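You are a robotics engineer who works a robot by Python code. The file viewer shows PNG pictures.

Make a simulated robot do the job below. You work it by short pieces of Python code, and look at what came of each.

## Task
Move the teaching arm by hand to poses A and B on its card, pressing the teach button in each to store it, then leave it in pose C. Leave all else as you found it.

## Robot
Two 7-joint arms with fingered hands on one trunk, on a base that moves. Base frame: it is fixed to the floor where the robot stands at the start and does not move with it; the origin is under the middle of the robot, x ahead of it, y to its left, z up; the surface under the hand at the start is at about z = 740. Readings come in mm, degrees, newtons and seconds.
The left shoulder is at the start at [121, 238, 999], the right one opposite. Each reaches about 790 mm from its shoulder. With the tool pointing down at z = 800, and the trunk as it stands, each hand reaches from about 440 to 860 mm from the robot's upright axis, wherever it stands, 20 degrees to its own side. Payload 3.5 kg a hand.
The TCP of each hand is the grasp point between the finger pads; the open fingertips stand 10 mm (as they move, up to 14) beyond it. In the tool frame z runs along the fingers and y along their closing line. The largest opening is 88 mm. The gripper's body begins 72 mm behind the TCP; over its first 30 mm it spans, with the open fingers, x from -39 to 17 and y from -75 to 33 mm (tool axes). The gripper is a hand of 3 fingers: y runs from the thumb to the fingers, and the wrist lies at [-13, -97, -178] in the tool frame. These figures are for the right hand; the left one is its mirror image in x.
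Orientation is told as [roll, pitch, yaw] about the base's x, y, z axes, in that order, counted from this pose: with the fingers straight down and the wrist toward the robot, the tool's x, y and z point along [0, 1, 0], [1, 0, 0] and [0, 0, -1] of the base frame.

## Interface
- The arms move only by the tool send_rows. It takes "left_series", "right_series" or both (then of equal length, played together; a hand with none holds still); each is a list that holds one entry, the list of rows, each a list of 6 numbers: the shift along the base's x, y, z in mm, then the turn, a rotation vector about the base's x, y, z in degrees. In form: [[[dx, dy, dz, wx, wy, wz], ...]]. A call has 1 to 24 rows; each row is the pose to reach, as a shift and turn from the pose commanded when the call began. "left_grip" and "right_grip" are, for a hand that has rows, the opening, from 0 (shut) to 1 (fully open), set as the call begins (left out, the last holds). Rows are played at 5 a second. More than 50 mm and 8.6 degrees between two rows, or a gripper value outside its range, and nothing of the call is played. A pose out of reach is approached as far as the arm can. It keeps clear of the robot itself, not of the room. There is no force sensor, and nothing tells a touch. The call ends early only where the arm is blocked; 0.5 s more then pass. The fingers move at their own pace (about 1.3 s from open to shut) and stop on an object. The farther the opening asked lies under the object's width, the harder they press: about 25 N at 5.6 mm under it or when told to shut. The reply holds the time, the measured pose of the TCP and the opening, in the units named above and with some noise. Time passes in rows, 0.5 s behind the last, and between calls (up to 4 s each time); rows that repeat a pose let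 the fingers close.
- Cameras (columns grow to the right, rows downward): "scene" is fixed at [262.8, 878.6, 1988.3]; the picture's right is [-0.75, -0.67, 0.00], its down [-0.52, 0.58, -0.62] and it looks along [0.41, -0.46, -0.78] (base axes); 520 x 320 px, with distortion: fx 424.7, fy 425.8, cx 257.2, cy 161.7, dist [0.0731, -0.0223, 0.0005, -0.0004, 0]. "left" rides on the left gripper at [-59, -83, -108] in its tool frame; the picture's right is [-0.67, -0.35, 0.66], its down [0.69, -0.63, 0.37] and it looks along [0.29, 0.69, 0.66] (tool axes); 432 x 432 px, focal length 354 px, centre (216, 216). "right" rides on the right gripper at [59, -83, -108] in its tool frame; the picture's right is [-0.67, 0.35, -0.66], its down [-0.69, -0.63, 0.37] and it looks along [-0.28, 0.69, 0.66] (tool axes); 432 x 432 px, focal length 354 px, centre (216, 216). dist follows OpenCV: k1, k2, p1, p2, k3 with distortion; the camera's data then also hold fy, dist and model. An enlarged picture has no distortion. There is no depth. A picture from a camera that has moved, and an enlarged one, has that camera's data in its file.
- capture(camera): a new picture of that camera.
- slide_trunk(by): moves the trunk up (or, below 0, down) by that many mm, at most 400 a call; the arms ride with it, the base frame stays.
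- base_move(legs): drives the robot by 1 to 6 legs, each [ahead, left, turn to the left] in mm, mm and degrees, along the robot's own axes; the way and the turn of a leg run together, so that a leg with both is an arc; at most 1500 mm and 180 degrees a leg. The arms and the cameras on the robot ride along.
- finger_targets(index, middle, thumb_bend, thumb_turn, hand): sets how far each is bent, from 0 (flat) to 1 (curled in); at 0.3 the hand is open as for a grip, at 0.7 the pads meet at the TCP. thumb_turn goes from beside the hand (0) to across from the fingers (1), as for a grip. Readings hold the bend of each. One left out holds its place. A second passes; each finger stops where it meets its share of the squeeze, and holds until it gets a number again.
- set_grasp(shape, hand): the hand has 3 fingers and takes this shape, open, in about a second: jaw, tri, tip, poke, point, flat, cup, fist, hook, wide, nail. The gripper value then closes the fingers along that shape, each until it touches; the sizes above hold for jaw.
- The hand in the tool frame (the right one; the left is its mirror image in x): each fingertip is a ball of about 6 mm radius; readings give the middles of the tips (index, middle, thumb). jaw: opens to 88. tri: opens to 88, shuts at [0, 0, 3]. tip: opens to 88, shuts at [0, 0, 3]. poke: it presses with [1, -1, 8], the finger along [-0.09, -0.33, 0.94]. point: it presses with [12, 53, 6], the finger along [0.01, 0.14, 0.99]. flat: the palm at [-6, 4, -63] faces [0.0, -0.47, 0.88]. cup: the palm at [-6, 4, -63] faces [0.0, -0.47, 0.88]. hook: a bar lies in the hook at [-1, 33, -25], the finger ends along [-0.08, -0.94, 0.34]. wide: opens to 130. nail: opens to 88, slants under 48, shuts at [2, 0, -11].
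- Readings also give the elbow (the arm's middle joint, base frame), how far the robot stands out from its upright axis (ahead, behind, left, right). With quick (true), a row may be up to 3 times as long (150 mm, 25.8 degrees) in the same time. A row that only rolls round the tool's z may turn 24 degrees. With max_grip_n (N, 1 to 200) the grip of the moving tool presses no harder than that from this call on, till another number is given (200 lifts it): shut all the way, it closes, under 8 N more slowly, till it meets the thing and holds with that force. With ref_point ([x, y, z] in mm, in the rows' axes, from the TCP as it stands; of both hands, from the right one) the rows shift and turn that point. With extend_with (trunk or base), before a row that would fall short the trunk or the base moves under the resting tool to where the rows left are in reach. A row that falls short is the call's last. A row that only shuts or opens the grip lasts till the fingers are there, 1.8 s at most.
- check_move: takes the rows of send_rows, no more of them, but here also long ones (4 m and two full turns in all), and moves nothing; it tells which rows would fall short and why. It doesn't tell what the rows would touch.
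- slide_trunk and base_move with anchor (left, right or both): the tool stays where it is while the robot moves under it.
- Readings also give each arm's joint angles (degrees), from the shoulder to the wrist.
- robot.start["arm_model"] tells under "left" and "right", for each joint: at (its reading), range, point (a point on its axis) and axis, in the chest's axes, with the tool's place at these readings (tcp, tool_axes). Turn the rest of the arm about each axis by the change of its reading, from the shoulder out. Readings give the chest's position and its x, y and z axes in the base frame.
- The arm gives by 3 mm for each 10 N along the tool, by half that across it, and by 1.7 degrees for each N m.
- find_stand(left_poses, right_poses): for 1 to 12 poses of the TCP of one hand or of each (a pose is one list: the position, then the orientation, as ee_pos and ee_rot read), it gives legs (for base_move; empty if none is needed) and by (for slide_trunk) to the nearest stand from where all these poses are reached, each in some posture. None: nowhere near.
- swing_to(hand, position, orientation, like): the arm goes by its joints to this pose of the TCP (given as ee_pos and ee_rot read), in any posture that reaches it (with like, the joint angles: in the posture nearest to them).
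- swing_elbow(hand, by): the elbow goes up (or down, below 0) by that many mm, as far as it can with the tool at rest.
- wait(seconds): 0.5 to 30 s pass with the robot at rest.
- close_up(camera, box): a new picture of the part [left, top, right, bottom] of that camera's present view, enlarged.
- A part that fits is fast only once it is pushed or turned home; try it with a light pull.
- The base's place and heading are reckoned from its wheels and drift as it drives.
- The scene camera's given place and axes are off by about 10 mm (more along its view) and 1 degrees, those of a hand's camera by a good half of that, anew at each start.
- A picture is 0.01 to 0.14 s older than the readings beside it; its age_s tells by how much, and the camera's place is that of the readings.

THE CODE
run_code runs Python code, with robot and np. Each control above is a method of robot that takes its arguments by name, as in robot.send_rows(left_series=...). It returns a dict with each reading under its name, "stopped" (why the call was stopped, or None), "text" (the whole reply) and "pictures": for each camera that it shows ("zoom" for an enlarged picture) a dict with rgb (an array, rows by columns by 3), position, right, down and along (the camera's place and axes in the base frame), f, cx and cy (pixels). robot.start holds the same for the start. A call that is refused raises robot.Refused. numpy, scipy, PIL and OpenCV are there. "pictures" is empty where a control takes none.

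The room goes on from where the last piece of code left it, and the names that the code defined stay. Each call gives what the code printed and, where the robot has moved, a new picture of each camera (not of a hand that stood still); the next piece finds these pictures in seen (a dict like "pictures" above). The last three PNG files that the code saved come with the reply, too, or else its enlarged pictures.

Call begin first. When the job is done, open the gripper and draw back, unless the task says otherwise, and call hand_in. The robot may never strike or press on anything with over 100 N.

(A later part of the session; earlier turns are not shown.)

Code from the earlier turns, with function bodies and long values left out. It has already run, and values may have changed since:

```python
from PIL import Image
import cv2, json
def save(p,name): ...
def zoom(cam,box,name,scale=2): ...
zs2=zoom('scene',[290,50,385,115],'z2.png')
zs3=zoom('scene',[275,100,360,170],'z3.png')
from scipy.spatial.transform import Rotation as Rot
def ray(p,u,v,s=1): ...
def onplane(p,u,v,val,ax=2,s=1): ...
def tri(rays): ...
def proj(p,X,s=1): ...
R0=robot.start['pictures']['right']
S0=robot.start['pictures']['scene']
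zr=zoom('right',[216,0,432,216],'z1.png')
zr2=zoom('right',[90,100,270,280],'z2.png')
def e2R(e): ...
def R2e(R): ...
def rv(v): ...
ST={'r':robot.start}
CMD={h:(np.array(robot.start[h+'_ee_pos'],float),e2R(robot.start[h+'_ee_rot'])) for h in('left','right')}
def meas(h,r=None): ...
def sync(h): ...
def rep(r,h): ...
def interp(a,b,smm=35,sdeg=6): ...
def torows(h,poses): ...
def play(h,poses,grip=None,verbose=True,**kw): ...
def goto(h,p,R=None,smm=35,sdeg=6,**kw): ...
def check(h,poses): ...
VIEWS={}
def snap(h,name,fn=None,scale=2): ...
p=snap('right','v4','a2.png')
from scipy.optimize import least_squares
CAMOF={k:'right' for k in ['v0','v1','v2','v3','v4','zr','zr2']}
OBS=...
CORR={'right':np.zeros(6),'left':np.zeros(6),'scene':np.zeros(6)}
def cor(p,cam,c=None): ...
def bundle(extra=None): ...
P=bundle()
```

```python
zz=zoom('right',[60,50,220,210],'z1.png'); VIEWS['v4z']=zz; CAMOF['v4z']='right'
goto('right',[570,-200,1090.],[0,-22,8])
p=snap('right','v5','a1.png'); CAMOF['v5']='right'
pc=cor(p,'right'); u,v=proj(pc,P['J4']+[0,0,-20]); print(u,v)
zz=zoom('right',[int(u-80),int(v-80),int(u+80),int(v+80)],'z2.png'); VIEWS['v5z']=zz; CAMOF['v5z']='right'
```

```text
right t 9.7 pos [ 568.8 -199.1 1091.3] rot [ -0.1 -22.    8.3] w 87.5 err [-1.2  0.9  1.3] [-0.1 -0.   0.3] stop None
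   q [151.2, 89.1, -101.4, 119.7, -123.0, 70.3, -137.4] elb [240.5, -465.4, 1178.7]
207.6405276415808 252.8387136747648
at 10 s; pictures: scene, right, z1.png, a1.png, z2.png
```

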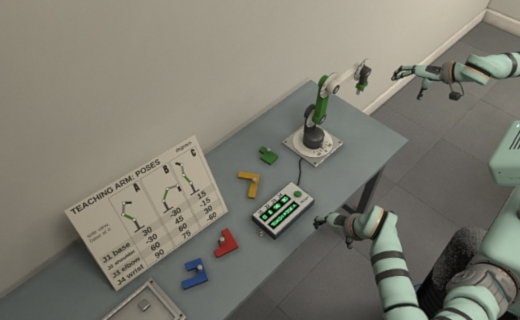

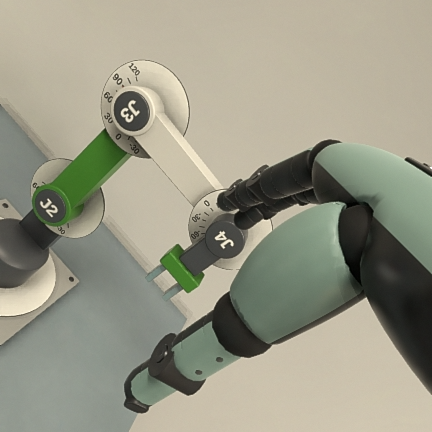

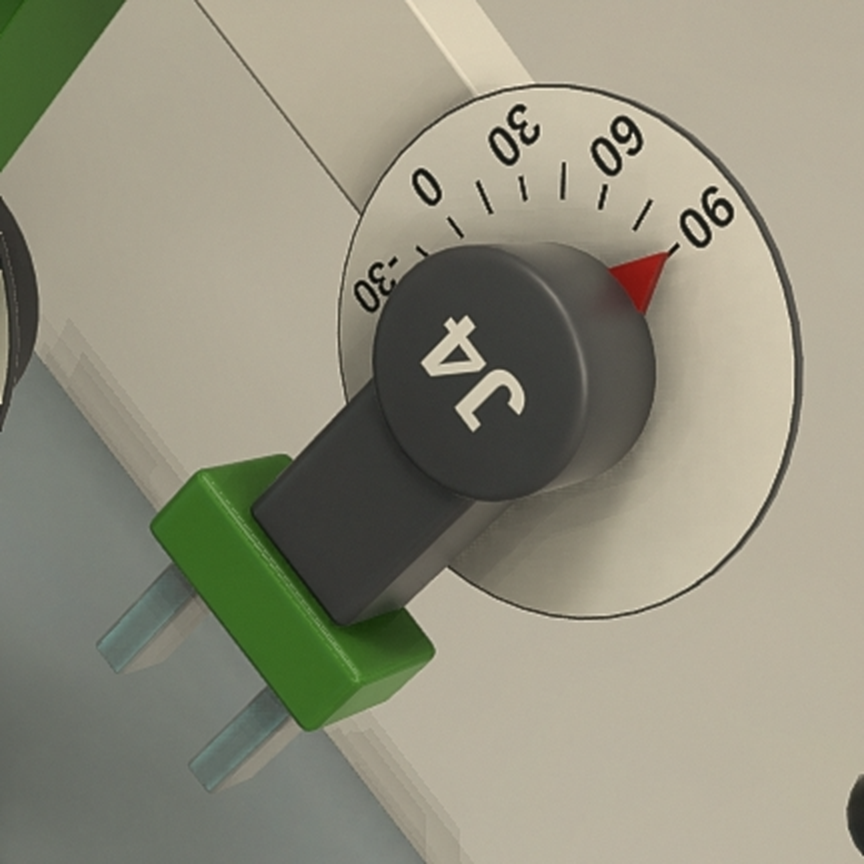

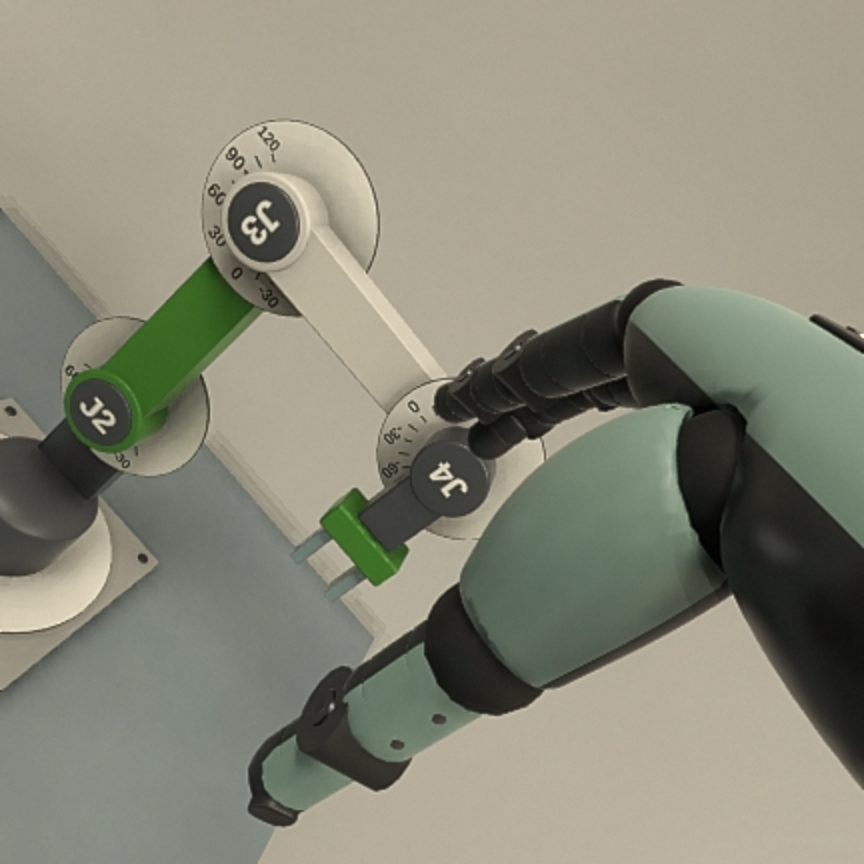

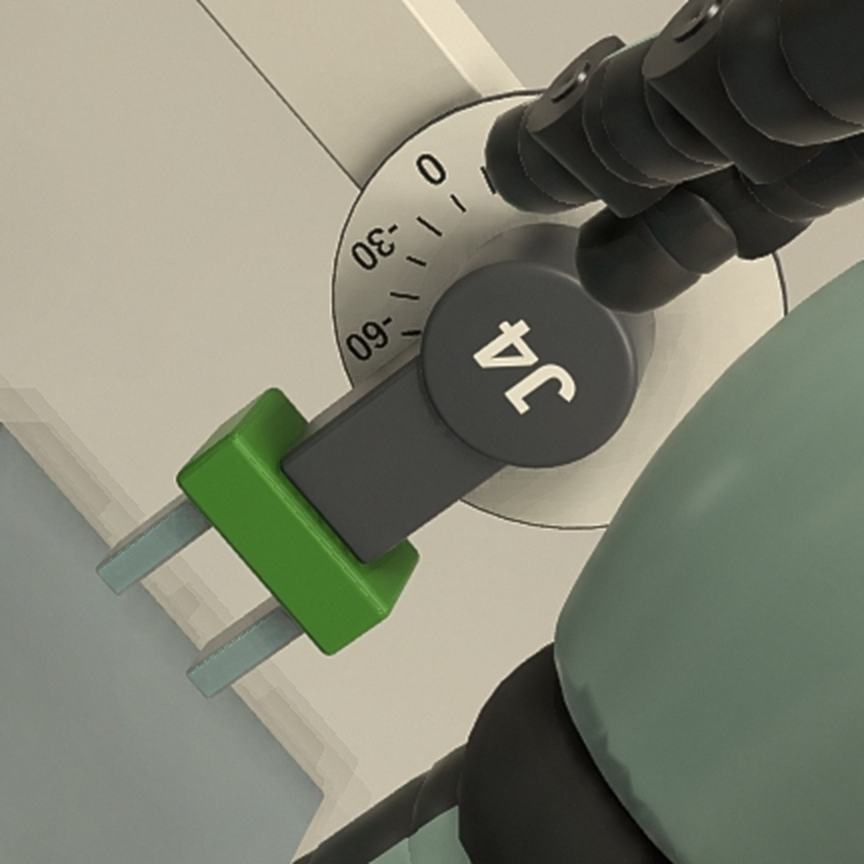

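```python
OBS['v4z']={'J4':(478,372),'p4':(670,252),'g_tl':(203,469),'g_bl':(149,526),'g_br':(306,732),'g_tr':(359,682),'g_trb':(437,654),'g_tlb':(288,454),'l_l':(252,512),'l_r':(342,626),'f_l':(96,648),'f_r':(213,793)}
OBS['v5z']={'J4':(527,363),'g_tl':(234,435),'g_bl':(176,480),'g_br':(329,657),'g_tr':(386,614),'g_trb':(420,554),'g_tlb':(276,387),'l_l':(282,466),'l_r':(366,565),'f_l':(95,572),'f_r':(207,698)}
OBS['v5']={'J3':(263,222),'J2':(100,413),'J4':(449,479),'BR':(143,558),'BL':(11,411),'tc':(375,640)}
OBS['zs2'].update(g_tl=(755,366),g_tr=(824,313),g_bl=(751,399),g_tlb=(703,338))
P=bundle()
C0=np.mean([P[k] for k in('FL','FR','BL','BR')],axis=0)
dn=(P['BL']+P['BR']-P['FL']-P['FR']); df=(P['FR']+P['BR']-P['FL']-P['BL'])
print(np.degrees(np.arctan2(dn[1],dn[0])),np.degrees(np.arctan2(df[1],df[0]))+90)
YAW=-3.9
def TF(j1=0):
    a=np.radians(YAW+j1); n=np.array([np.cos(a),np.sin(a),0]); f=np.array([np.sin(a),-np.cos(a),0]); return np.array([f,n,[0,0,1]]).T
for k,v in P.items(): print(k,TF().T@(v-C0))
print(C0)
```

```text
right [1.04, -1.38, -6.68, 0.12, -0.11, 0.13]
left [0.0, -0.0, -0.0, -0.0, -0.0, 0.0]
scene [-0.68, 0.48, 4.82, 0.07, 1.06, 0.04]
BL [878.1 -19.3 750.5] [2.9 3.9 3.8]
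BR [ 868.3 -165.5  750.5] [3.  4.2 3.8]
FL [731.2  -9.7 750.5] [2.4 3.8 3.8]
FR [ 720.7 -155.9  750.4] [2.4 4.2 3.8]
J2 [775.9 -86.8 890.6] [2.5 3.7 3.4]
J3 [ 748.4  -85.5 1049.9] [2.4 3.6 3.4]
J4 [ 713.5 -222.4 1049.8] [1.7 3.5 3.3]
f_l [ 719.9 -207.5  958.2] [2.  3.6 3.5]
f_r [ 719.2 -238.2  957.6] [1.9 3.6 3.5]
g_bl [ 714.  -202.5  987.3] [1.9 3.6 3.3]
g_br [ 711.4 -242.7  987. ] [1.9 3.6 3.5]
g_tl [ 715.  -202.5 1001.2] [1.9 3.6 3.3]
g_tlb [ 737. -204. 1001.] [1.9 3.6 3.4]
g_tr [ 712.3 -242.6 1000.4] [1.8 3.6 3.4]
g_trb [ 735.2 -244.3 1000.2] [2.1 3.6 3.5]
gk [891.7  67.6 770.8] [3.4 4.  4.6]
l_l [ 715.9 -212.  1002.9] [2.  3.6 3.4]
l_r [ 714.9 -234.2 1002.8] [1.9 3.6 3.4]
p1 [749.5 -85.8 750.9] [4.4 4.1 5.6]
p4 [ 734.1 -224.9 1075.8] [2.9 3.5 3.2]
tc [1029.3 -386.3  736.8] [5.2 5.4 6.4]
rms 0.5350954056150091 max 2.5458435681085803
-3.7209698019825446 -3.972661007759001
BL [-73.5  73.7   0. ]
BR [73.  73.9  0. ]
FL [-73.1 -73.5   0. ]
FR [ 73.5 -74.1  -0. ]
J2 [  0.9 -23.6 140.1]
J3 [  1.3 -51.2 299.5]
J4 [140.4 -76.7 299.4]
f_l [125.1 -71.4 207.7]
f_r [155.7 -70.  207.1]
g_bl [120.4 -77.5 236.8]
g_br [160.7 -77.4 236.5]
g_tl [120.4 -76.5 250.7]
g_tlb [120.4 -54.5 250.5]
g_tr [160.6 -76.5 250. ]
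g_trb [160.7 -53.5 249.7]
gk [-161.1   81.4   20.3]
l_l [129.8 -75.  252.5]
l_r [152.  -74.5 252.3]
p1 [  1.6 -50.1   0.4]
p4 [141.5 -56.  325.3]
tc [282.4 249.6 -13.7]
[799.6 -87.6 750.5]
at 10 s; pictures: none, as the robot has not moved
```

```python
AM=robot.start['arm_model']
def fk_chest(h,q):
    m=AM[h]; R=np.eye(3); t=np.zeros(3); pts=[];axs=[]
    for i in range(7):
        a=np.array(m['axis'][i]); a=a/np.linalg.norm(a); p=np.array(m['point'][i])
        pts.append(R@p+t); axs.append(R@a)
        th=np.radians(q[i]-m['at'][i]); K=np.array([[0,-a[2],a[1]],[a[2],0,-a[0]],[-a[1],a[0],0]])
        Ri=np.eye(3)+np.sin(th)*K+(1-np.cos(th))*K@K
        t=R@(p-Ri@p)+t; R=R@Ri
    return R@np.array(m['tcp'])+t, R@np.array(m['tool_axes']).T, np.array(pts), np.array(axs)
def chest(r=None):
    r=r or ST['r']; return np.array(r['chest position'],float),np.array(r['chest axes'],float).T
def fk(h,q,ch=None):
    cp,cR=ch or chest(); p,R,pts,axs=fk_chest(h,q); return cR@p+cp,cR@R,pts@cR.T+cp,axs@cR.T
ST['r']=robot.wait(seconds=0.5)
print(ST['r']['text'])
p,R,pts,_=fk('right',ST['r']['right_joint angles']); print(p,R2e(R),pts)
def ik(h,p,R,q0,ch=None,it=60,center=0.0):
    q=np.array(q0,float); rg=np.array(AM[h]['range']); mid=rg.mean(1); half=(rg[:,1]-rg[:,0])/2
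    for k in range(it):
        pp,RR,pts,axs=fk(h,q,ch)
        e=np.r_[(p-pp)/300,Rot.from_matrix(R@RR.T).as_rotvec()]
        J=np.vstack([np.cross(axs,pp-pts).T/300,axs.T])
        Ji=J.T@np.linalg.inv(J@J.T+1e-3*np.eye(6))
        dq=Ji@e
        if center and k<it-6:
            u=(q-mid)/half; dq+=(np.eye(7)-np.linalg.pinv(J)@J)@(-center*u**5)
        s=np.abs(dq).max()
        if s>0.4: dq*=0.4/s
        q=np.clip(q+np.degrees(dq),rg[:,0],rg[:,1])
        if s<2e-4: break
    pp,RR,pts,_=fk(h,q,ch)
    return q,np.linalg.norm(p-pp)+5*np.linalg.norm(Rot.from_matrix(R@RR.T).as_rotvec(degrees=True)),min((q-rg[:,0]).min(),(rg[:,1]-q).min()),pts
C0=np.array([799.6,-87.6,749.5])
def ta(j,r=0,n=-76.7):
    a2=np.radians(j[1]);a3=a2+np.radians(j[2]);a4=a3+np.radians(j[3])
    return C0+TF(j[0])@np.array([160*np.sin(a2)+140*np.sin(a3)+r*np.sin(a4),n,140+160*np.cos(a2)+140*np.cos(a3)+r*np.cos(a4)])
def gR(j1,phi,tilt=0):
    T=TF(j1); z=T[:,1]; y=T@np.array([np.sin(np.radians(phi)),0,np.cos(np.radians(phi))]); x=np.cross(y,z)
    return np.array([x,y,z]).T@rv([0,tilt,0])
def gpose(j,r=33,dphi=-90,n=-71,tilt=0):
    return ta(j,r,n),gR(j[0],j[1]+j[2]+j[3]+dphi,tilt)
JA=[30,-30,60,90];JB=[-30,45,60,75];JC=[15,-15,30,-60];J0=[0,0,90,90]
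for j in (J0,[30,0,90,90],JA,JB,[15,45,60,75],JC): print(j,gpose(j)[0],R2e(gpose(j)[1]))
Sc=cor(S0,'scene')
for uv in[(408,140),(213,320),(310,80),(297,194)]: print(onplane(Sc,*uv,738))
rng=np.random.default_rng(0)
def sols(h,pose,ch=None,n=25):
    rg=np.array(AM[h]['range']); out=[]
    for k in range(n):
        q,e,m,pts=ik(h,*pose,rng.uniform(rg[:,0],rg[:,1]),ch,it=80,center=0.5)
        if e<2 and not any(np.abs(q-o[0]).max()<25 for o in out): out.append((q,m,pts[3]))
    return sorted(out,key=lambda o:-o[1])
for j in (J0,[30,0,90,90],JA,JB):
    print(j)
    for o in sols('right',gpose(j)): print('  ',o[0],round(o[1]),o[2])
```

```text
time: 10.2
left_ee_pos: [471.4, 304.5, 959.7]
left_ee_rot: [-0.1, 0.1, 0.0]
left_grip_width: 87.8
left_shape: jaw
left_bend: [0.3, 0.3, 0.3, 0.97]
left_fingertips: [[-5.1, 48.8, 1.9], [9.2, 49.2, 2.6], [-0.1, -50.4, 1.7]]
left_joint angles: [46.4, 115.3, -7.4, 130.9, 113.4, -76.6, 75.2]
left_elbow: [155.7, 509.5, 1130.2]
right_ee_pos: [569.0, -199.1, 1091.4]
right_ee_rot: [-0.2, -21.9, 8.3]
right_grip_width: 87.5
right_shape: jaw
right_bend: [0.3, 0.3, 0.3, 0.97]
right_fingertips: [[4.8, 48.7, 2.2], [-8.8, 50.0, 3.1], [0.8, -50.7, 1.0]]
right_joint angles: [151.2, 89.1, -101.5, 119.6, -122.9, 70.2, -137.5]
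right_elbow: [240.5, -465.4, 1178.7]
trunk travel left (down, up): [-100.0, 355.0]
robot x, y, heading: [-3.0, 1.4, -0.1]
stands out: [627.0, 241.0, 586.0, 535.0]
chest position: [70.7, 0.4, 1010.6]
chest axes: [[0.9458, 0.0, -0.3247], [0.0, 1.0, -0.0003], [0.3247, 0.0003, 0.9458]]
[ 564.6 -201.1 1094.3] [ -0.  -22.1   8.4] [[ 104.4 -173.5  999.1]
 [ 124.9 -229.9 1029.8]
 [ 153.4 -304.8 1071.7]
 [ 242.4 -464.7 1180.1]
 [ 309.4 -400.9 1205.1]
 [ 411.4 -236.3 1222.7]
 [ 458.2 -229.4 1194.4]]
[0, 0, 90, 90] [ 719.2 -222.4 1016.5] [ 90.    0.  -93.9]
[30, 0, 90, 90] [ 797.4 -244.6 1016.5] [ 90.   -0.  -63.9]
[30, -30, 60, 90] [ 744.  -135.5 1132.8] [ 90.  -60.  -63.9]
[-30, 45, 60, 75] [ 602.1 -254.1  933.4] [  90.     0.  -123.9]
[15, 45, 60, 75] [ 777.7 -345.   933.4] [ 90.    0.  -78.9]
[15, -15, 30, -60] [ 724.4  -73.3 1202.6] [-90.   45.  101.1]
[ 534.1 -352.   738. ]
[616.9 639.7 738. ]
[1029.6 -380.8  738. ]
[701.3 136.2 738. ]
[0, 0, 90, 90]
   [ 115.5   53.2  -96.9   96.2   65.2 -131.  -114. ] 33 [ 402.2 -347.3 1085. ]
   [ 66.1   9.1  -6.4  94.5  95.8  94.3 -76. ] 32 [ 360.9 -221.6  814.7]
   [ 66.7  -7.9  10.5  94.6 -48.  -74.3 144.3] 15 [ 338.3 -144.2  810.3]
   [ 146.3   34.8 -145.6   95.1 -160.5  100.3   17.3] 1 [ 375.8 -234.6 1199.2]
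[30, 0, 90, 90]
   [ 115.5   64.  -104.1   87.1   21.1  -64.6 -138.5] 34 [ 373.7 -397.  1090.8]
   [ 70.    4.3  23.5  86.   -2.7 -50.5 105. ] 27 [ 369.7 -205.8  828.2]
   [ 66.3  20.9   3.8  85.7 150.7  56.1 -79. ] 13 [ 369.9 -285.5  832.5]
[30, -30, 60, 90]
   [ 69.7  16.3   0.5  92.7 -14.1 -27.6  75.1] 39 [ 378.9 -255.7  839.7]
   [ 86.   54.2 -48.6  93.7 128.3  56.4 -60.4] 36 [ 385.6 -391.7  974.8]
   [ 133.8   57.9 -121.4   94.     1.2  -83.3 -159. ] 13 [ 370.5 -354.2 1158. ]
   [  89.6  -22.8   54.7   93.9 -154.3   38.7  130.3] 0 [350.2 -62.8 896.1]
[-30, 45, 60, 75]
   [ 52.5  -4.4  -7.1  98.3  50.1 115.7 -78.5] 19 [ 292.  -172.9  759.6]
   [  57.    13.1  -22.8   98.6  -14.4 -148.9 -156.8] 15 [ 328.4 -248.5  780. ]
   [ 138.4   26.7 -142.6   99.1  131.6 -138.   -63.2] 4 [ 399.6 -199.7 1155.2]
at 10 s; pictures: scene
```

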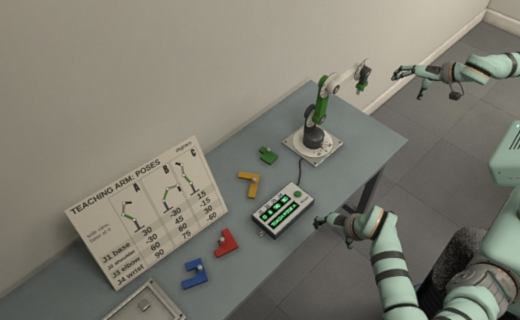

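```python
def jpath(ws,step=10):
    out=[np.array(ws[0],float)]
    for a,b in zip(ws[:-1],ws[1:]):
        a=np.array(a,float);b=np.array(b,float);n=int(max(1,np.ceil(max(np.abs(b-a).max(),abs((b-a)[1:].sum()),abs((b-a)[1:3].sum()))/step)))
        out+=[a+(b-a)*k/n for k in range(1,n+1)]
    return out
def track(h,poses,q,ch=None):
    ms=[];qs=[];es=[]
    for p,R in poses:
        q2,e,m,pts=ik(h,p,R,q,ch,it=20,center=0.3)
        pp,RR,pts,axs=fk(h,q2,ch); J=np.vstack([np.cross(axs,pp-pts).T/300,axs.T])
        ms.append((m if e<3 else -e,np.linalg.svd(J)[1][-1],np.abs(q2-q).max())); q=q2; qs.append(q); es.append(pts[3])
    ms=np.array(ms); return ms[:,0].min(),ms[:,1].min(),ms[:,2].max(),qs,es
W=[J0,[30,0,90,90],JA,[30,45,60,75],JB,[15,45,60,75]]
cp,cR=chest()
import time; t0=time.time()
for dx,dy in[(0,0),(0,-120),(0,120)]:
  ch=(cp+[dx,dy,0],cR)
  for dphi in(-90,90):
    poses=[gpose(j,dphi=dphi) for j in jpath(W,15)]
    for o in sols('right',poses[0],ch,n=14):
        m,s,d,qs,es=track('right',poses,o[0],ch)
        print(dx,dy,dphi,o[0],'margin %.0f sv %.2f step %.0f'%(m,s,d),'elbz',np.round([min(e[2] for e in es),max(e[2] for e in es)]))
print(time.time()-t0)
```

```text
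0 0 -90 [ 115.5   53.2  -96.9   96.2   65.2 -131.  -114. ] margin 5 sv 0.24 step 55 elbz [1021. 1158.]
0 0 -90 [ 66.1   9.2  -6.5  94.5  95.9  94.5 -76. ] margin 11 sv 0.25 step 35 elbz [757. 950.]
0 0 -90 [ 66.7  -7.9  10.5  94.6 -48.  -74.2 144.3] margin 0 sv 0.25 step 30 elbz [755. 847.]
0 0 90 [ 57.8  35.5   4.9 100.9  71.5 -57.  -84.2] margin -110 sv 0.07 step 47 elbz [ 718. 1035.]
0 0 90 [ 77.   76.8 -49.  102.   30.9 -12.8 -25. ] margin -96 sv 0.07 step 46 elbz [ 916. 1134.]
0 0 90 [ 88.9  80.9 -66.  102.5  -7.3 -11.4  18.6] margin -96 sv 0.07 step 47 elbz [ 921. 1123.]
0 0 90 [ 117.5   82.1 -104.3  102.6  122.    21.3 -116.5] margin -96 sv 0.07 step 91 elbz [ 916. 1135.]
0 0 90 [  59.6   56.3  -14.4  101.  -129.8   35.    89.9] margin -96 sv 0.07 step 58 elbz [ 896. 1104.]
0 0 90 [-45.1 143.1  51.6  92.4 -57.2 -29.2 101.4] margin -465 sv 0.05 step 58 elbz [1070. 1191.]
0 -120 -90 [ 75.6   1.3 -17.7  80.3  83.7 107.6 -72.1] margin 7 sv 0.25 step 31 elbz [775. 901.]
0 -120 -90 [ 73.3 -14.1   0.8  80.1 -54.5 -87.  162.3] margin -107 sv 0.21 step 27 elbz [773. 862.]
0 -120 -90 [ 145.6   17.5 -140.5   80.8 -148.6  104.1    9.8] margin -233 sv 0.31 step 25 elbz [1104. 1218.]
0 -120 90 [ 71.6  47.  -29.7 102.5  39.6 -41.2 -42.4] margin -874 sv 0.02 step 245 elbz [ 880. 1160.]
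0 -120 90 [ 94.7  64.7 -67.1 103.6  11.7 -31.4   6.7] margin -874 sv 0.02 step 244 elbz [ 881. 1160.]
0 -120 90 [ 133.1   62.7 -120.4  103.4  141.7   39.7 -132.4] margin -874 sv 0.02 step 245 elbz [ 880. 1160.]
0 -120 90 [  66.    33.5  -14.9  102.2 -159.9   50.7   93. ] margin -874 sv 0.02 step 243 elbz [ 853. 1159.]
0 120 -90 [ 107.9   71.   -92.2  100.9   46.8 -112.1 -128.3] margin 7 sv 0.11 step 59 elbz [ 999. 1143.]
0 120 -90 [ 60.5  16.5   7.2  99.2 112.6  80.8 -78.7] margin -56 sv 0.10 step 50 elbz [ 758. 1014.]
0 120 -90 [ 66.1  -2.8  26.6  99.6 -37.  -61.1 124.8] margin 9 sv 0.10 step 42 elbz [754. 882.]
0 120 -90 [ 137.3  -15.3  135.5  100.1 -136.5   23.7  112.3] margin -188 sv 0.10 step 63 elbz [ 805. 1113.]
0 120 90 [  58.8   32.2   27.9   90.7   89.9  -77.  -101.3] margin -1877 sv 0.03 step 93 elbz [ 830. 1103.]
0 120 90 [ 84.8  91.1 -67.7  91.9  31.3  15.  -30.5] margin -862 sv 0.02 step 225 elbz [ 879. 1113.]
0 120 90 [ 111.2   91.9 -102.    92.1 -111.8  -23.1  137.8] margin -1772 sv 0.01 step 249 elbz [ 755. 1250.]
0 120 90 [119.8   6.8 113.3  91.9 122.2 133.9 -55.3] margin -1752 sv 0.02 step 131 elbz [ 982. 1215.]
0 120 90 [-41.2 136.8  37.6  82.2  71.3  39.5 -60.4] margin -1203 sv 0.00 step 41 elbz [1067. 1136.]
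0 120 90 [-40.3 137.4  36.   82.3 -87.2 -40.3 140. ] margin -1840 sv 0.02 step 234 elbz [ 913. 1253.]
17.334672212600708
at 10 s; pictures: none, as the robot has not moved
```

```python
qnow=np.array(ST['r']['right_joint angles'])
pg,Rg=gpose(J0)
for back,dz in[(150,30),(200,60),(220,100)]:
    ppre=pg-Rg[:,2]*back+[0,0,dz]
    q,e,m,pts=ik('right',ppre,Rg,[66,9,-6,94,96,94,-76],center=0.3)
    print(back,ppre,q,round(e,1),round(m),pts[3])
    for s in np.linspace(0,1,9):
        pp,RR,pts,_=fk('right',qnow+(q-qnow)*s); print('   ',pp,pts[3],pts[6])
```

```text
150 [ 569.6 -212.2 1046.5] [  56.5   -0.1  -11.1  128.2   79.7  110.3 -106.4] 0.0 16 [ 313.6 -187.2  772.5]
    [ 564.6 -201.1 1094.3] [ 242.4 -464.7 1180.1] [ 458.2 -229.4 1194.4]
    [ 478.3  -97.8 1012.8] [ 297.4 -429.6 1178.4] [ 442.9 -152.8 1146.4]
    [351.2 -29.1 983.2] [ 350.6 -392.8 1151.4] [ 404.9  -91.7 1107.1]
    [ 232.7   -8.4 1027.1] [ 393.4 -356.2 1102.3] [ 358.9  -54.  1091.5]
    [ 180.3  -34.7 1124.7] [ 419.1 -320.9 1036.8] [ 327.   -42.1 1100.6]
    [ 223.4  -92.9 1219. ] [ 423.6 -287.   962.9] [ 325.9  -52.8 1118.8]
    [ 342.3 -158.  1247.8] [ 405.8 -254.   889. ] [ 356.4  -78.8 1122.6]
    [ 478.2 -203.5 1182.6] [ 367.6 -221.   823.3] [ 402.3 -110.4 1094.7]
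    [ 569.6 -212.2 1046.5] [ 313.6 -187.2  772.5] [ 440.4 -139.5 1033.8]
200 [ 519.7 -208.8 1076.5] [  59.6   -5.9  -12.4  136.6   71.5  114.8 -120.9] 0.0 7 [ 314.6 -153.2  783.5]
    [ 564.6 -201.1 1094.3] [ 242.4 -464.7 1180.1] [ 458.2 -229.4 1194.4]
    [ 473.2  -96.  1008.2] [ 299.2 -426.6 1180.3] [ 437.9 -147.2 1143.5]
    [338.  -32.6 972.3] [ 353.9 -385.8 1154.2] [ 392.3  -84.4 1100.8]
    [ 210.3  -21.5 1010.5] [ 397.6 -344.6 1105.2] [ 337.2  -48.2 1083.5]
    [ 148.5  -56.8 1104.8] [ 423.4 -304.4 1039.8] [ 295.9  -39.4 1093.2]
    [ 182.7 -118.1 1200.1] [ 427.2 -265.6  966.2] [ 286.   -52.8 1115.2]
    [ 293.9 -178.  1237. ] [ 408.2 -227.8  893.6] [ 309.5  -79.4 1126.6]
    [ 425.6 -212.2 1188.8] [ 369.  -190.6  830.4] [ 351.6 -109.6 1110.4]
    [ 519.7 -208.8 1076.5] [ 314.6 -153.2  783.5] [ 390.5 -136.1 1063.8]
220 [ 499.8 -207.5 1116.5] [  68.4  -10.    -9.6  137.9   66.9  117.6 -132.2] 0.0 6 [ 334.3 -122.5  817.5]
    [ 564.6 -201.1 1094.3] [ 242.4 -464.7 1180.1] [ 458.2 -229.4 1194.4]
    [ 471.5  -92.4 1014.9] [ 298.8 -423.8 1184.1] [ 433.4 -142.4 1149.9]
    [333.8 -29.5 979.4] [ 353.1 -379.2 1162.9] [ 383.1  -76.9 1111.6]
    [ 200.7  -23.7 1013.6] [ 397.2 -333.4 1119.6] [ 322.8  -40.9 1096.9]
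    [ 130.8  -66.7 1104. ] [ 424.7 -288.1 1060. ] [ 276.1  -34.6 1109.1]
    [ 156.5 -133.8 1200.4] [ 431.7 -244.3  991.9] [ 261.5  -51.2 1134.7]
    [ 262.9 -193.8 1246. ] [ 417.3 -202.2  923.7] [ 282.5  -80.1 1151.9]
    [ 396.7 -221.5 1212.5] [ 383.3 -161.7  863.3] [ 325.9 -110.5 1143.1]
    [ 499.8 -207.5 1116.5] [ 334.3 -122.5  817.5] [ 370.5 -134.8 1103.8]
at 10 s; pictures: none, as the robot has not moved
```

```python
for tgt,e in [([490,-330,1130],[0,-25,-10]),([470,-380,1130],[0,-30,-25]),([500,-400,1130],[0,-40,-30])]:
    print(check('right',[(np.array(tgt,float),e2R(e))]))
goto('right',[500,-400,1130],[0,-40,-30])
qnow=np.array(ST['r']['right_joint angles'])
for ppre,Rp in[(np.array([540,-380,1050.]),Rg),(np.array([520,-400,1050.]),rv([0,0,-20])@Rg)]:
    for o in sols('right',(ppre,Rp)): print(ppre,o[0],round(o[1]),o[2])
```

```text
every row is in reach
right fingertips at the last pose, as now bent (base frame): [[534.0, -333.0, 1150.0], [533.0, -347.0, 1150.0], [444.0, -322.0, 1109.0]]
every row is in reach
right fingertips at the last pose, as now bent (base frame): [[510.0, -393.0, 1154.0], [505.0, -407.0, 1153.0], [429.0, -362.0, 1105.0]]
every row is in reach
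right fingertips at the last pose, as now bent (base frame): [[534.0, -415.0, 1161.0], [529.0, -428.0, 1161.0], [466.0, -381.0, 1098.0]]
right t 12.1 pos [ 497.5 -400.7 1131.4] rot [ -0.2 -39.9 -29.8] w 87.5 err [-2.5 -0.7  1.4] [-0.1  0.2  0.1] stop None
   q [152.2, 114.4, -94.8, 134.1, -163.5, 107.5, -143.1] elb [147.6, -521.5, 1106.1]
[ 540. -380. 1050.] [-33.8 121.4  54.  135.4 155.  125.  -24. ] 9 [ 209.5 -493.2 1125.6]
[ 540. -380. 1050.] [ 54.3   1.   24.5 141.   -7.4 -93.1 113.4] 3 [ 309.6 -213.6  762.3]
[ 540. -380. 1050.] [  90.7  100.1  -67.5  142.7   61.8 -133.4 -120.5] 1 [ 222.8 -514.5 1081.4]
[ 520. -400. 1050.] [  53.1    7.3   13.4  135.5   86.9  102.5 -111.7] 9 [ 311.9 -242.1  762.8]
[ 520. -400. 1050.] [ 55.7  -1.9  18.6 135.6 -36.9 -90.8 122.5] 8 [ 311.5 -194.3  766.7]
[ 520. -400. 1050.] [-25.8 134.8  44.5 130.  148.  159.4 -37.3] 5 [ 246.1 -447.8 1165.6]
[ 520. -400. 1050.] [ -11.9  143.8   27.3  130.8  101.1 -140.2  -83.8] 3 [ 241.1 -411.4 1206.9]
[ 520. -400. 1050.] [ 157.6  -22.4  144.7  136.3 -132.3   27.2  107. ] 1 [ 282.2    4.6 1137.2]
[ 520. -400. 1050.] [ 159.    79.  -146.7  136.2  108.1 -158.9  -68.8] 0 [ 265.5 -436.4 1200.2]
at 12 s; pictures: scene, right
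```

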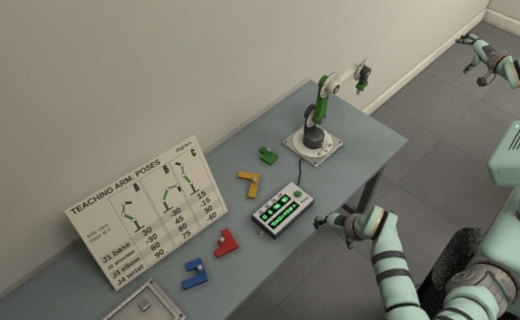

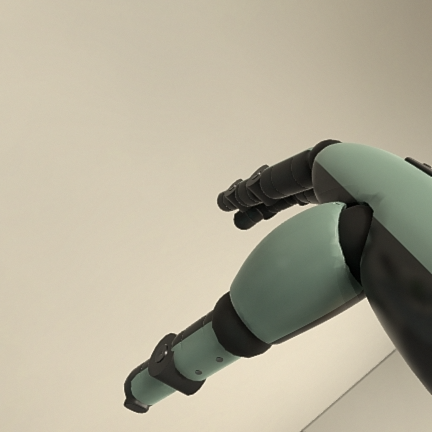

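```python
def swing(h,p,R,like=None):
    a=dict(hand=h,position=[float(x) for x in p],orientation=[float(x) for x in R2e(R)])
    if like is not None: a['like']=[float(x) for x in like]
    r=robot.swing_to(**a); CMD[h]=(np.array(p,float),R); rep(r,h); return r
try:
    r=swing('right',[530,-400,1050.],rv([0,0,-20])@Rg,[53,7,13,134,87,102,-111]); print(r['text'])
except robot.Refused as e: print(e)
```

```text
right t 16.5 pos [ 529.8 -398.6 1050.3] rot [  90.    -0.2 -113.8] w 87.9 err [-0.2  1.4  0.3] [-0.2  0.1  0.1] stop None
   q [-9.6, 147.2, 23.8, 129.5, 98.6, -134.0, -86.5] elb [240.5, -397.0, 1217.2]
time: 16.5
left_ee_pos: [471.4, 304.7, 959.7]
left_ee_rot: [-0.1, 0.1, 0.0]
left_grip_width: 87.8
left_shape: jaw
left_bend: [0.3, 0.3, 0.3, 0.97]
left_fingertips: [[-5.1, 48.8, 1.9], [9.2, 49.2, 2.6], [-0.1, -50.4, 1.7]]
left_joint angles: [48.2, 115.7, -8.7, 131.0, 114.0, -76.5, 75.0]
left_elbow: [156.9, 510.1, 1128.7]
right_ee_pos: [529.8, -398.6, 1050.3]
right_ee_rot: [90.0, -0.2, -113.8]
right_grip_width: 87.9
right_shape: jaw
right_bend: [0.3, 0.3, 0.3, 0.97]
right_fingertips: [[4.8, 48.7, 2.2], [-8.8, 50.0, 3.1], [0.8, -50.7, 1.0]]
right_joint angles: [-9.6, 147.2, 23.8, 129.5, 98.6, -134.0, -86.5]
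right_elbow: [240.5, -397.0, 1217.2]
trunk travel left (down, up): [-100.0, 355.0]
robot x, y, heading: [-3.0, 1.4, -0.1]
stands out: [559.0, 241.0, 586.0, 467.0]
chest position: [71.3, 0.0, 1009.0]
chest axes: [[0.9447, -0.0002, -0.3279], [0.0, 1.0, -0.0005], [0.3279, 0.0005, 0.9447]]
at 16 s; pictures: scene, right
```

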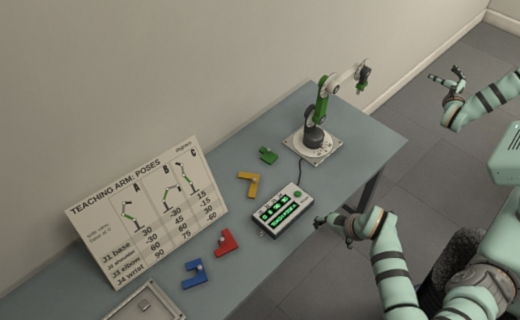

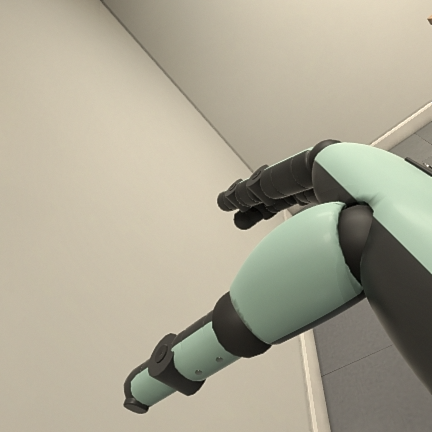

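```python
print(check('right',[(pg-Rg[:,2]*120,Rg),(pg,Rg)]))
qnow=np.array(ST['r']['right_joint angles'])
tp=np.array([560,-400,1060.]); tR=rv([0,0,-15])@Rg
for q0 in ([53,7,13,134,87,102,-111],[60,40,-20,130,110,100,-100],[70,70,-40,130,140,100,-90]):
    q,e,m,pts=ik('right',tp,tR,q0); print(q,e,m,pts[3])
    dev=[np.linalg.norm(fk('right',qnow+(q-qnow)*s)[0]-tp) for s in np.linspace(0,1,9)]; print(np.round(dev))
```

```text
right hand would fall short: row 1, 2 (row 1: joint 2, 6 at its end (1 is at the shoulder); short by 90.0 mm and 9.0 degrees; another posture of the arm reaches the last pose; with extend_with the robot looks for a place from which the rows are in reach)
right fingertips at the last pose, as now bent (base frame): [[718.0, -271.0, 1022.0], [719.0, -272.0, 1008.0], [724.0, -173.0, 1017.0]]
[  56.    11.4   14.7  129.3   95.2  101.2 -108.6] 9.673233490784214e-05 14.703343869807497 [ 326.6 -259.5  776.8]
[ 35.  95. 123. 135. 156. 179. 173. 115.   0.]
[  52.8   33.2    3.1  129.1   92.3  126.4 -106.7] 0.0002105027648735311 14.922200460032343 [ 317.8 -364.5  805.4]
[ 35.  99. 136. 152. 170. 184. 172. 113.   0.]
[  56.3   63.4  -15.4  129.3   86.4  164.  -107.5] 0.05867088296230699 0.0 [ 297.1 -469.6  910.3]
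[ 35. 102. 144. 168. 188. 201. 183. 118.   0.]
at 16 s; pictures: scene
```

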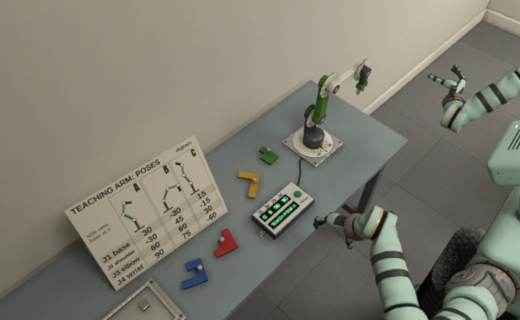

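```python
try:
    r=swing('right',[550,-400,1060.],tR,[55,15,12,131,94,105,-108])
except robot.Refused as e: print(e)
print(check('right',[(pg-Rg[:,2]*120,Rg),(pg,Rg)]))
```

```text
right t 21.5 pos [ 549.3 -400.8 1059.6] rot [  90.     0.3 -109.1] w 87.9 err [-0.7 -0.8 -0.4] [ 0.3 -0.1 -0.2] stop None
   q [125.4, 92.4, -103.2, 134.5, 126.5, 164.2, -56.8] elb [260.2, -484.9, 1122.2]
every row is in reach
right fingertips at the last pose, as now bent (base frame): [[718.0, -271.0, 1022.0], [719.0, -272.0, 1008.0], [724.0, -173.0, 1016.0]]
at 21 s; pictures: scene, right
```

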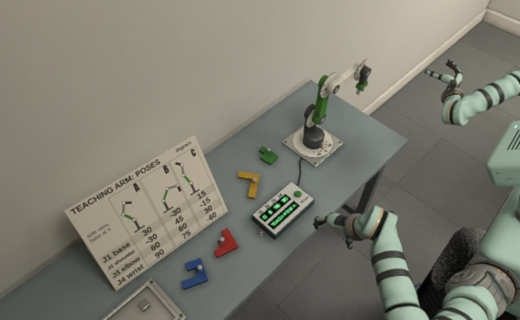

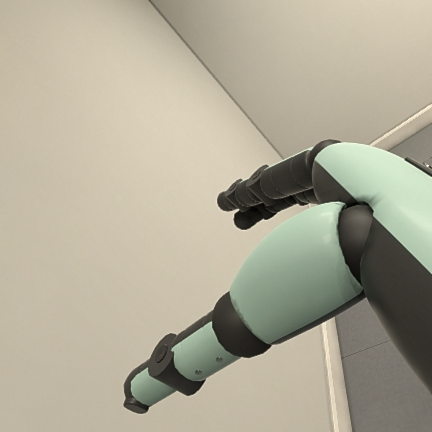

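```python
r=robot.swing_elbow(hand='right',by=-280); rep(r,'right'); print(r['text'][:200])
poses=[(pg-Rg[:,2]*120,Rg)]+[gpose(j) for j in jpath([J0,[30,0,90,90],JA,[30,45,60,75],JB],20)]
print(len(poses)); print(check('right',poses))
```

```text
right t 21.9 pos [ 549.4 -400.7 1059.9] rot [  90.     0.2 -109. ] w 87.9 err [-0.6 -0.7 -0.1] [ 0.2 -0.1 -0.1] stop None
   q [125.4, 92.4, -103.2, 134.5, 126.6, 164.2, -56.9] elb [260.2, -484.9, 1122.2]
time: 21.9
left_ee_pos: [471.2, 304.3, 959.8]
left_ee_rot: [-0.1, 0.1, 0.0]
left_grip_width: 87.8
left_shape: jaw
left_bend: [0.3, 0.3, 0.3, 0.97]
left_fingertips: [[-5.1, 48.8, 1.9], [9.2, 49.2, 2.6]
14
right hand would fall short: row 14 (row 14: joint 5, 6 at its end (1 is at the shoulder); short by 22.0 mm and 5.0 degrees; another posture of the arm reaches the last pose; with extend_with the robot looks for a place from which the rows are in reach)
right fingertips at the last pose, as now bent (base frame): [[576.0, -296.0, 938.0], [577.0, -297.0, 924.0], [631.0, -213.0, 933.0]]
at 22 s; pictures: scene
```

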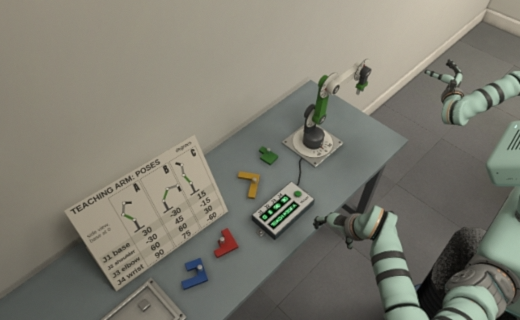

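```python
goto('right',pg-Rg[:,2]*120,Rg)
r=robot.swing_elbow(hand='right',by=-250); rep(r,'right')
poses=[gpose(j) for j in jpath([J0,[30,0,90,90],JA,[30,45,60,75],JB],20)]
print(check('right',poses))
p=snap('right','v6','a1.png'); CAMOF['v6']='right'
```

```text
right t 24.1 pos [ 597.4 -213.2 1015.9] rot [ 90.   -0.1 -94. ] w 87.9 err [-2.1  1.1 -0.6] [-0.1  0.  -0.1] stop None
   q [135.7, 55.7, -116.7, 125.5, 141.4, 165.4, -34.8] elb [371.8, -338.4, 1165.1]
right t 24.6 pos [ 597.3 -213.3 1015.8] rot [ 90.   -0.1 -94. ] w 87.9 err [-2.2  1.  -0.7] [-0.1  0.  -0.1] stop None
   q [135.7, 55.7, -116.7, 125.5, 141.4, 165.4, -34.8] elb [371.8, -338.4, 1165.1]
right hand would fall short: row 13 (row 13: joint 5, 6 at its end (1 is at the shoulder); short by 23.0 mm and 5.0 degrees; another posture of the arm reaches the last pose; with extend_with the robot looks for a place from which the rows are in reach)
right fingertips at the last pose, as now bent (base frame): [[576.0, -296.0, 938.0], [577.0, -297.0, 924.0], [631.0, -213.0, 933.0]]
at 25 s; pictures: scene, right, a1.png
```

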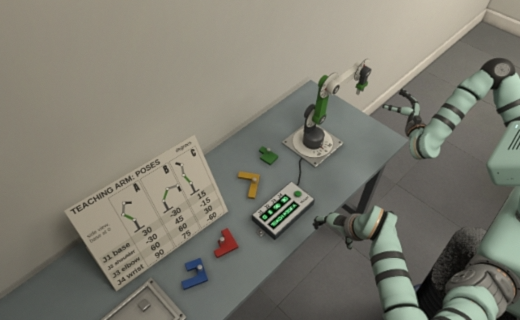

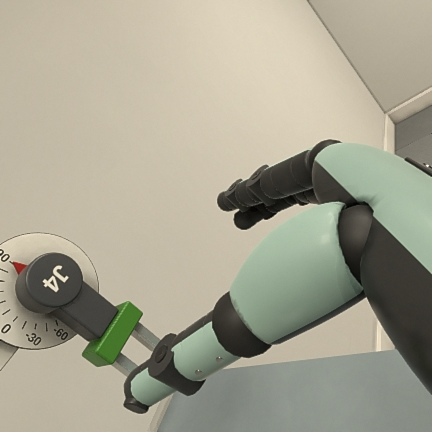

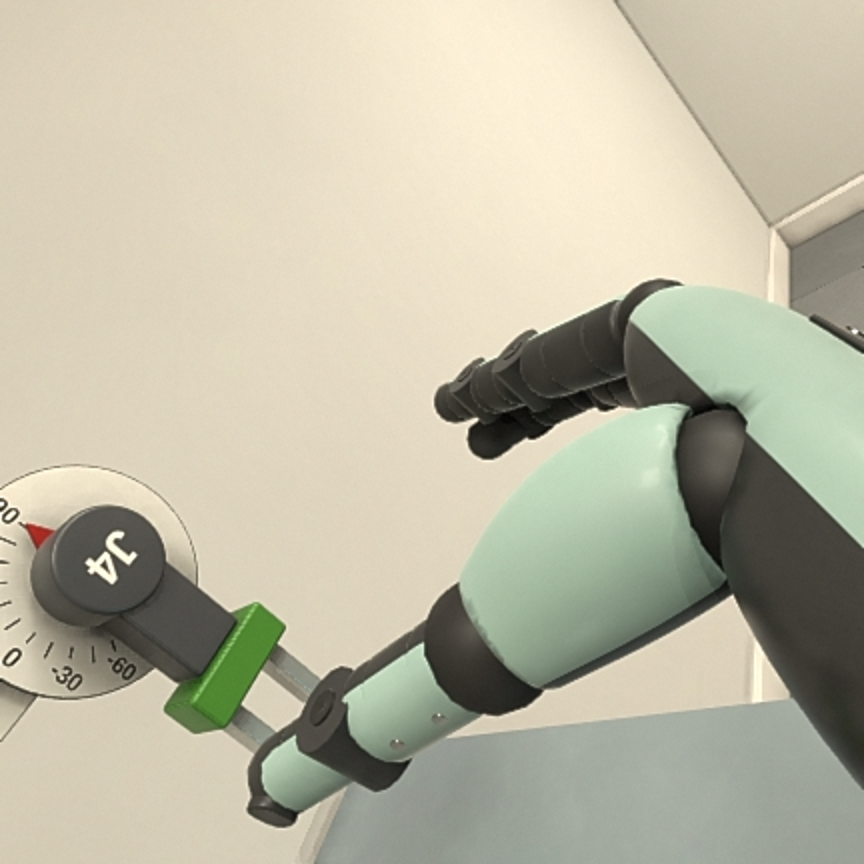

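```python
OBS['v6']={'J4':(110,559),'p4':(22,523),'g_tr':(256,602),'g_br':(285,626),'g_bl':(222,729),'g_tl':(188,707),'g_tlb':(163,711),'l_r':(237,621),'l_l':(200,676)}
P=bundle()
C0n=np.mean([P[k] for k in('FL','FR','BL','BR')],axis=0); print(C0n)
for k in('J2','J3','J4','l_l','l_r','g_tl','g_tr'): print(k,TF().T@(P[k]-C0n))
pc=cor(VIEWS['v6'],'right'); pt,Rt=meas('right')
for t in ST['r']['right_fingertips']: print(proj(pc,pt+Rt@np.array(t),2),proj(VIEWS['v6'],pt+Rt@np.array(t),2))
```

```text
right [4.08, 2.71, -5.51, -0.05, -0.15, 0.02]
left [-0.0, 0.0, 0.0, -0.0, -0.0, 0.0]
scene [-1.05, -0.83, 6.37, 0.08, 1.21, -0.01]
BL [878.  -25.4 747.9] [2.3 1.7 2.1]
BR [ 868.3 -172.1  747.9] [2.3 1.9 2.1]
FL [730.9 -15.7 747.9] [1.6 1.3 2.1]
FR [ 720.4 -162.6  747.9] [1.4 1.6 2. ]
J2 [775.9 -92.9 888.8] [1.7 1.2 1.7]
J3 [ 748.7  -91.2 1048.2] [2.  1.2 1.3]
J4 [ 713.4 -228.3 1048.6] [1.1 0.8 0.9]
f_l [ 719.7 -213.5  956.9] [1.5 0.9 1.3]
f_r [ 718.9 -244.1  956.4] [1.5 0.9 1.3]
g_bl [ 714.  -208.3  986.1] [1.2 0.8 1. ]
g_br [ 711.2 -248.6  986. ] [1.2 0.8 1. ]
g_tl [ 715.7 -208.2  999.5] [1.2 0.9 1. ]
g_tlb [ 736.6 -210.   999.8] [1.3 0.9 1.1]
g_tr [ 711.6 -248.4  999.8] [1.2 0.8 1. ]
g_trb [ 735.  -250.1  999. ] [1.8 0.9 1.3]
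gk [891.8  61.5 767.9] [2.9 1.9 3.1]
l_l [ 715.8 -217.9 1001.7] [1.2 0.8 1. ]
l_r [ 714.7 -240.1 1001.5] [1.2 0.8 1. ]
p1 [749.2 -92.1 748.4] [4.  1.9 4.6]
p4 [ 734.8 -230.5 1074.4] [1.3 0.9 0.9]
tc [1029.2 -393.4  734.4] [5.  3.7 5.1]
rms 0.5739845972682381 max 2.950067197234413
[799.4 -94.  747.9]
J2 [  0.5 -23.5 140.9]
J3 [  0.7 -50.7 300.3]
J4 [139.8 -76.6 300.6]
l_l [129.3 -74.9 253.7]
l_r [151.5 -74.5 253.6]
g_tl [119.6 -75.8 251.6]
g_tr [160.1 -77.1 251.9]
[455.9 398.2] [470.8 408.6]
[488.6 432.1] [504.  443.2]
[278.9 774.5] [295.1 809.8]
at 25 s; pictures: none, as the robot has not moved
```

```python
C0=np.array([799.4,-94.0,748.4])
def gpose(j,r=30,dphi=-90,n=-70,tilt=0):
    return ta(j,r,n),gR(j[0],j[1]+j[2]+j[3]+dphi,tilt)
def model_lines(j):
    T=TF(j[0]); L=[]
    def circ(c,r,n): return [C0+T@np.array([c[0]+r*np.cos(a),n,c[1]+r*np.sin(a)]) for a in np.linspace(0,2*np.pi,33)]
    a2=np.radians(j[1]);a3=a2+np.radians(j[2]);a4=a3+np.radians(j[3])
    c2=np.array([0,140.]);c3=c2+160*np.array([np.sin(a2),np.cos(a2)]);c4=c3+140*np.array([np.sin(a3),np.cos(a3)])
    L+=[circ(c2,21,-23.5),circ(c3,20,-50.7),circ(c4,17,-76.6),circ(c4,40,-53)]
    u=np.array([np.sin(a4),np.cos(a4)]);w=np.array([u[1],-u[0]])
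    def rect(r0,r1,hw,n): return [C0+T@np.array([(c4+u*r+w*s)[0],n,(c4+u*r+w*s)[1]]) for r,s in[(r0,-hw),(r1,-hw),(r1,hw),(r0,hw),(r0,-hw)]]
    L+=[rect(13,47,11.5,-75),rect(48,63,20.5,-77)]
    return L
def overlay(p,cam,j,fn,s=2):
    pc=cor(p,cam); im=cv2.resize(p['rgb'],None,fx=s,fy=s,interpolation=cv2.INTER_CUBIC)
    for l in model_lines(j):
        pts=np.array([proj(pc,X,s) for X in l]); cv2.polylines(im,[np.round(pts).astype(np.int32)],False,(255,0,255),1,cv2.LINE_AA)
    Image.fromarray(im).save(fn)
pg,Rg=gpose(J0)
goto('right',pg-Rg[:,2]*35,Rg,grip=0.62,smm=20)
p=snap('right','v7'); overlay(p,'right',J0,'a1.png')
print(ST['r']['right_fingertips'])
```

```text
right t 26.2 pos [ 684.4 -226.2 1018.6] rot [ 90.   -0.1 -94. ] w 53.0 err [-0.7  0.3  0.2] [-0.1  0.  -0.1] stop None
   q [118.6, 57.6, -99.2, 107.0, 144.9, 141.5, -33.8] elb [391.0, -364.0, 1100.3]
[[5.1, 33.1, 2.6], [-8.9, 33.2, 3.2], [0.0, -33.0, 1.9]]
at 26 s; pictures: scene, right, a1.png
```

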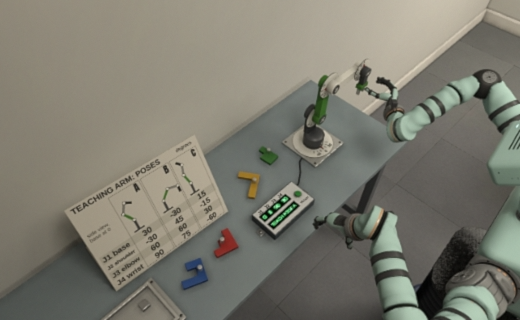

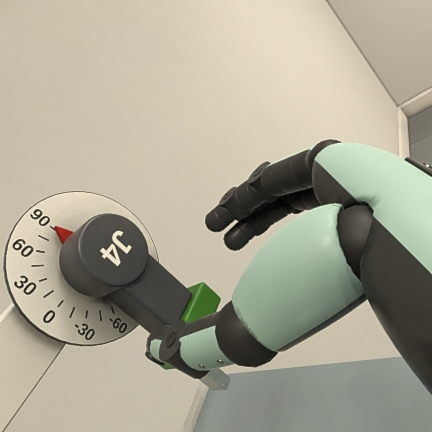

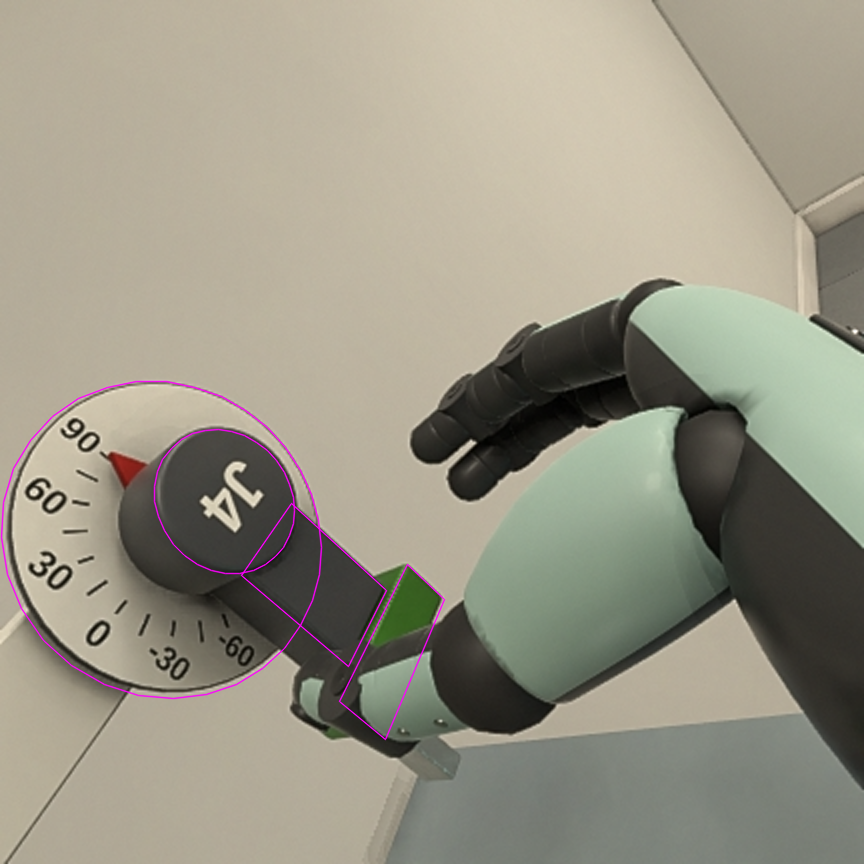

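```python
def gpose(j,r=30,dphi=-90,n=-68,tilt=0):
    return ta(j,r,n),gR(j[0],j[1]+j[2]+j[3]+dphi,tilt)
pg,Rg=gpose(J0)
goto('right',pg,Rg,smm=10)
play('right',[CMD['right']]*3,grip=0.0)
print(ST['r']['right_fingertips'])
def disp(fn='d.png'):
    r=robot.close_up(camera='left',box=[225,40,405,220]); Image.fromarray(r['pictures']['zoom']['rgb']).rotate(-40,Image.BICUBIC).crop((0,110,432,340)).save(fn); return r['pictures']['zoom']
p=snap('right','v8'); overlay(p,'right',J0,'a1.png'); _=disp()
```

```text
right t 27.6 pos [ 723.4 -228.7 1018.2] rot [ 89.8  -0.1 -94. ] w 52.9 err [ 1.4  0.4 -0.2] [-0.1  0.2 -0.1] stop None
   q [113.0, 55.1, -92.6, 97.3, 146.8, 131.6, -32.9] elb [402.0, -358.1, 1075.4]
right t 30.6 pos [ 723.4 -228.9 1018.1] rot [ 89.8   0.  -94.1] w 16.6 err [ 1.4  0.2 -0.3] [ 0.   0.2 -0.2] stop None
   q [113.1, 55.1, -92.6, 97.4, 146.8, 131.8, -33.0] elb [402.0, -358.1, 1075.4]
[[7.1, 13.7, 3.1], [-9.4, 15.5, 2.2], [1.7, -16.4, 2.0]]
at 31 s; pictures: scene, right, a1.png, d.png
```

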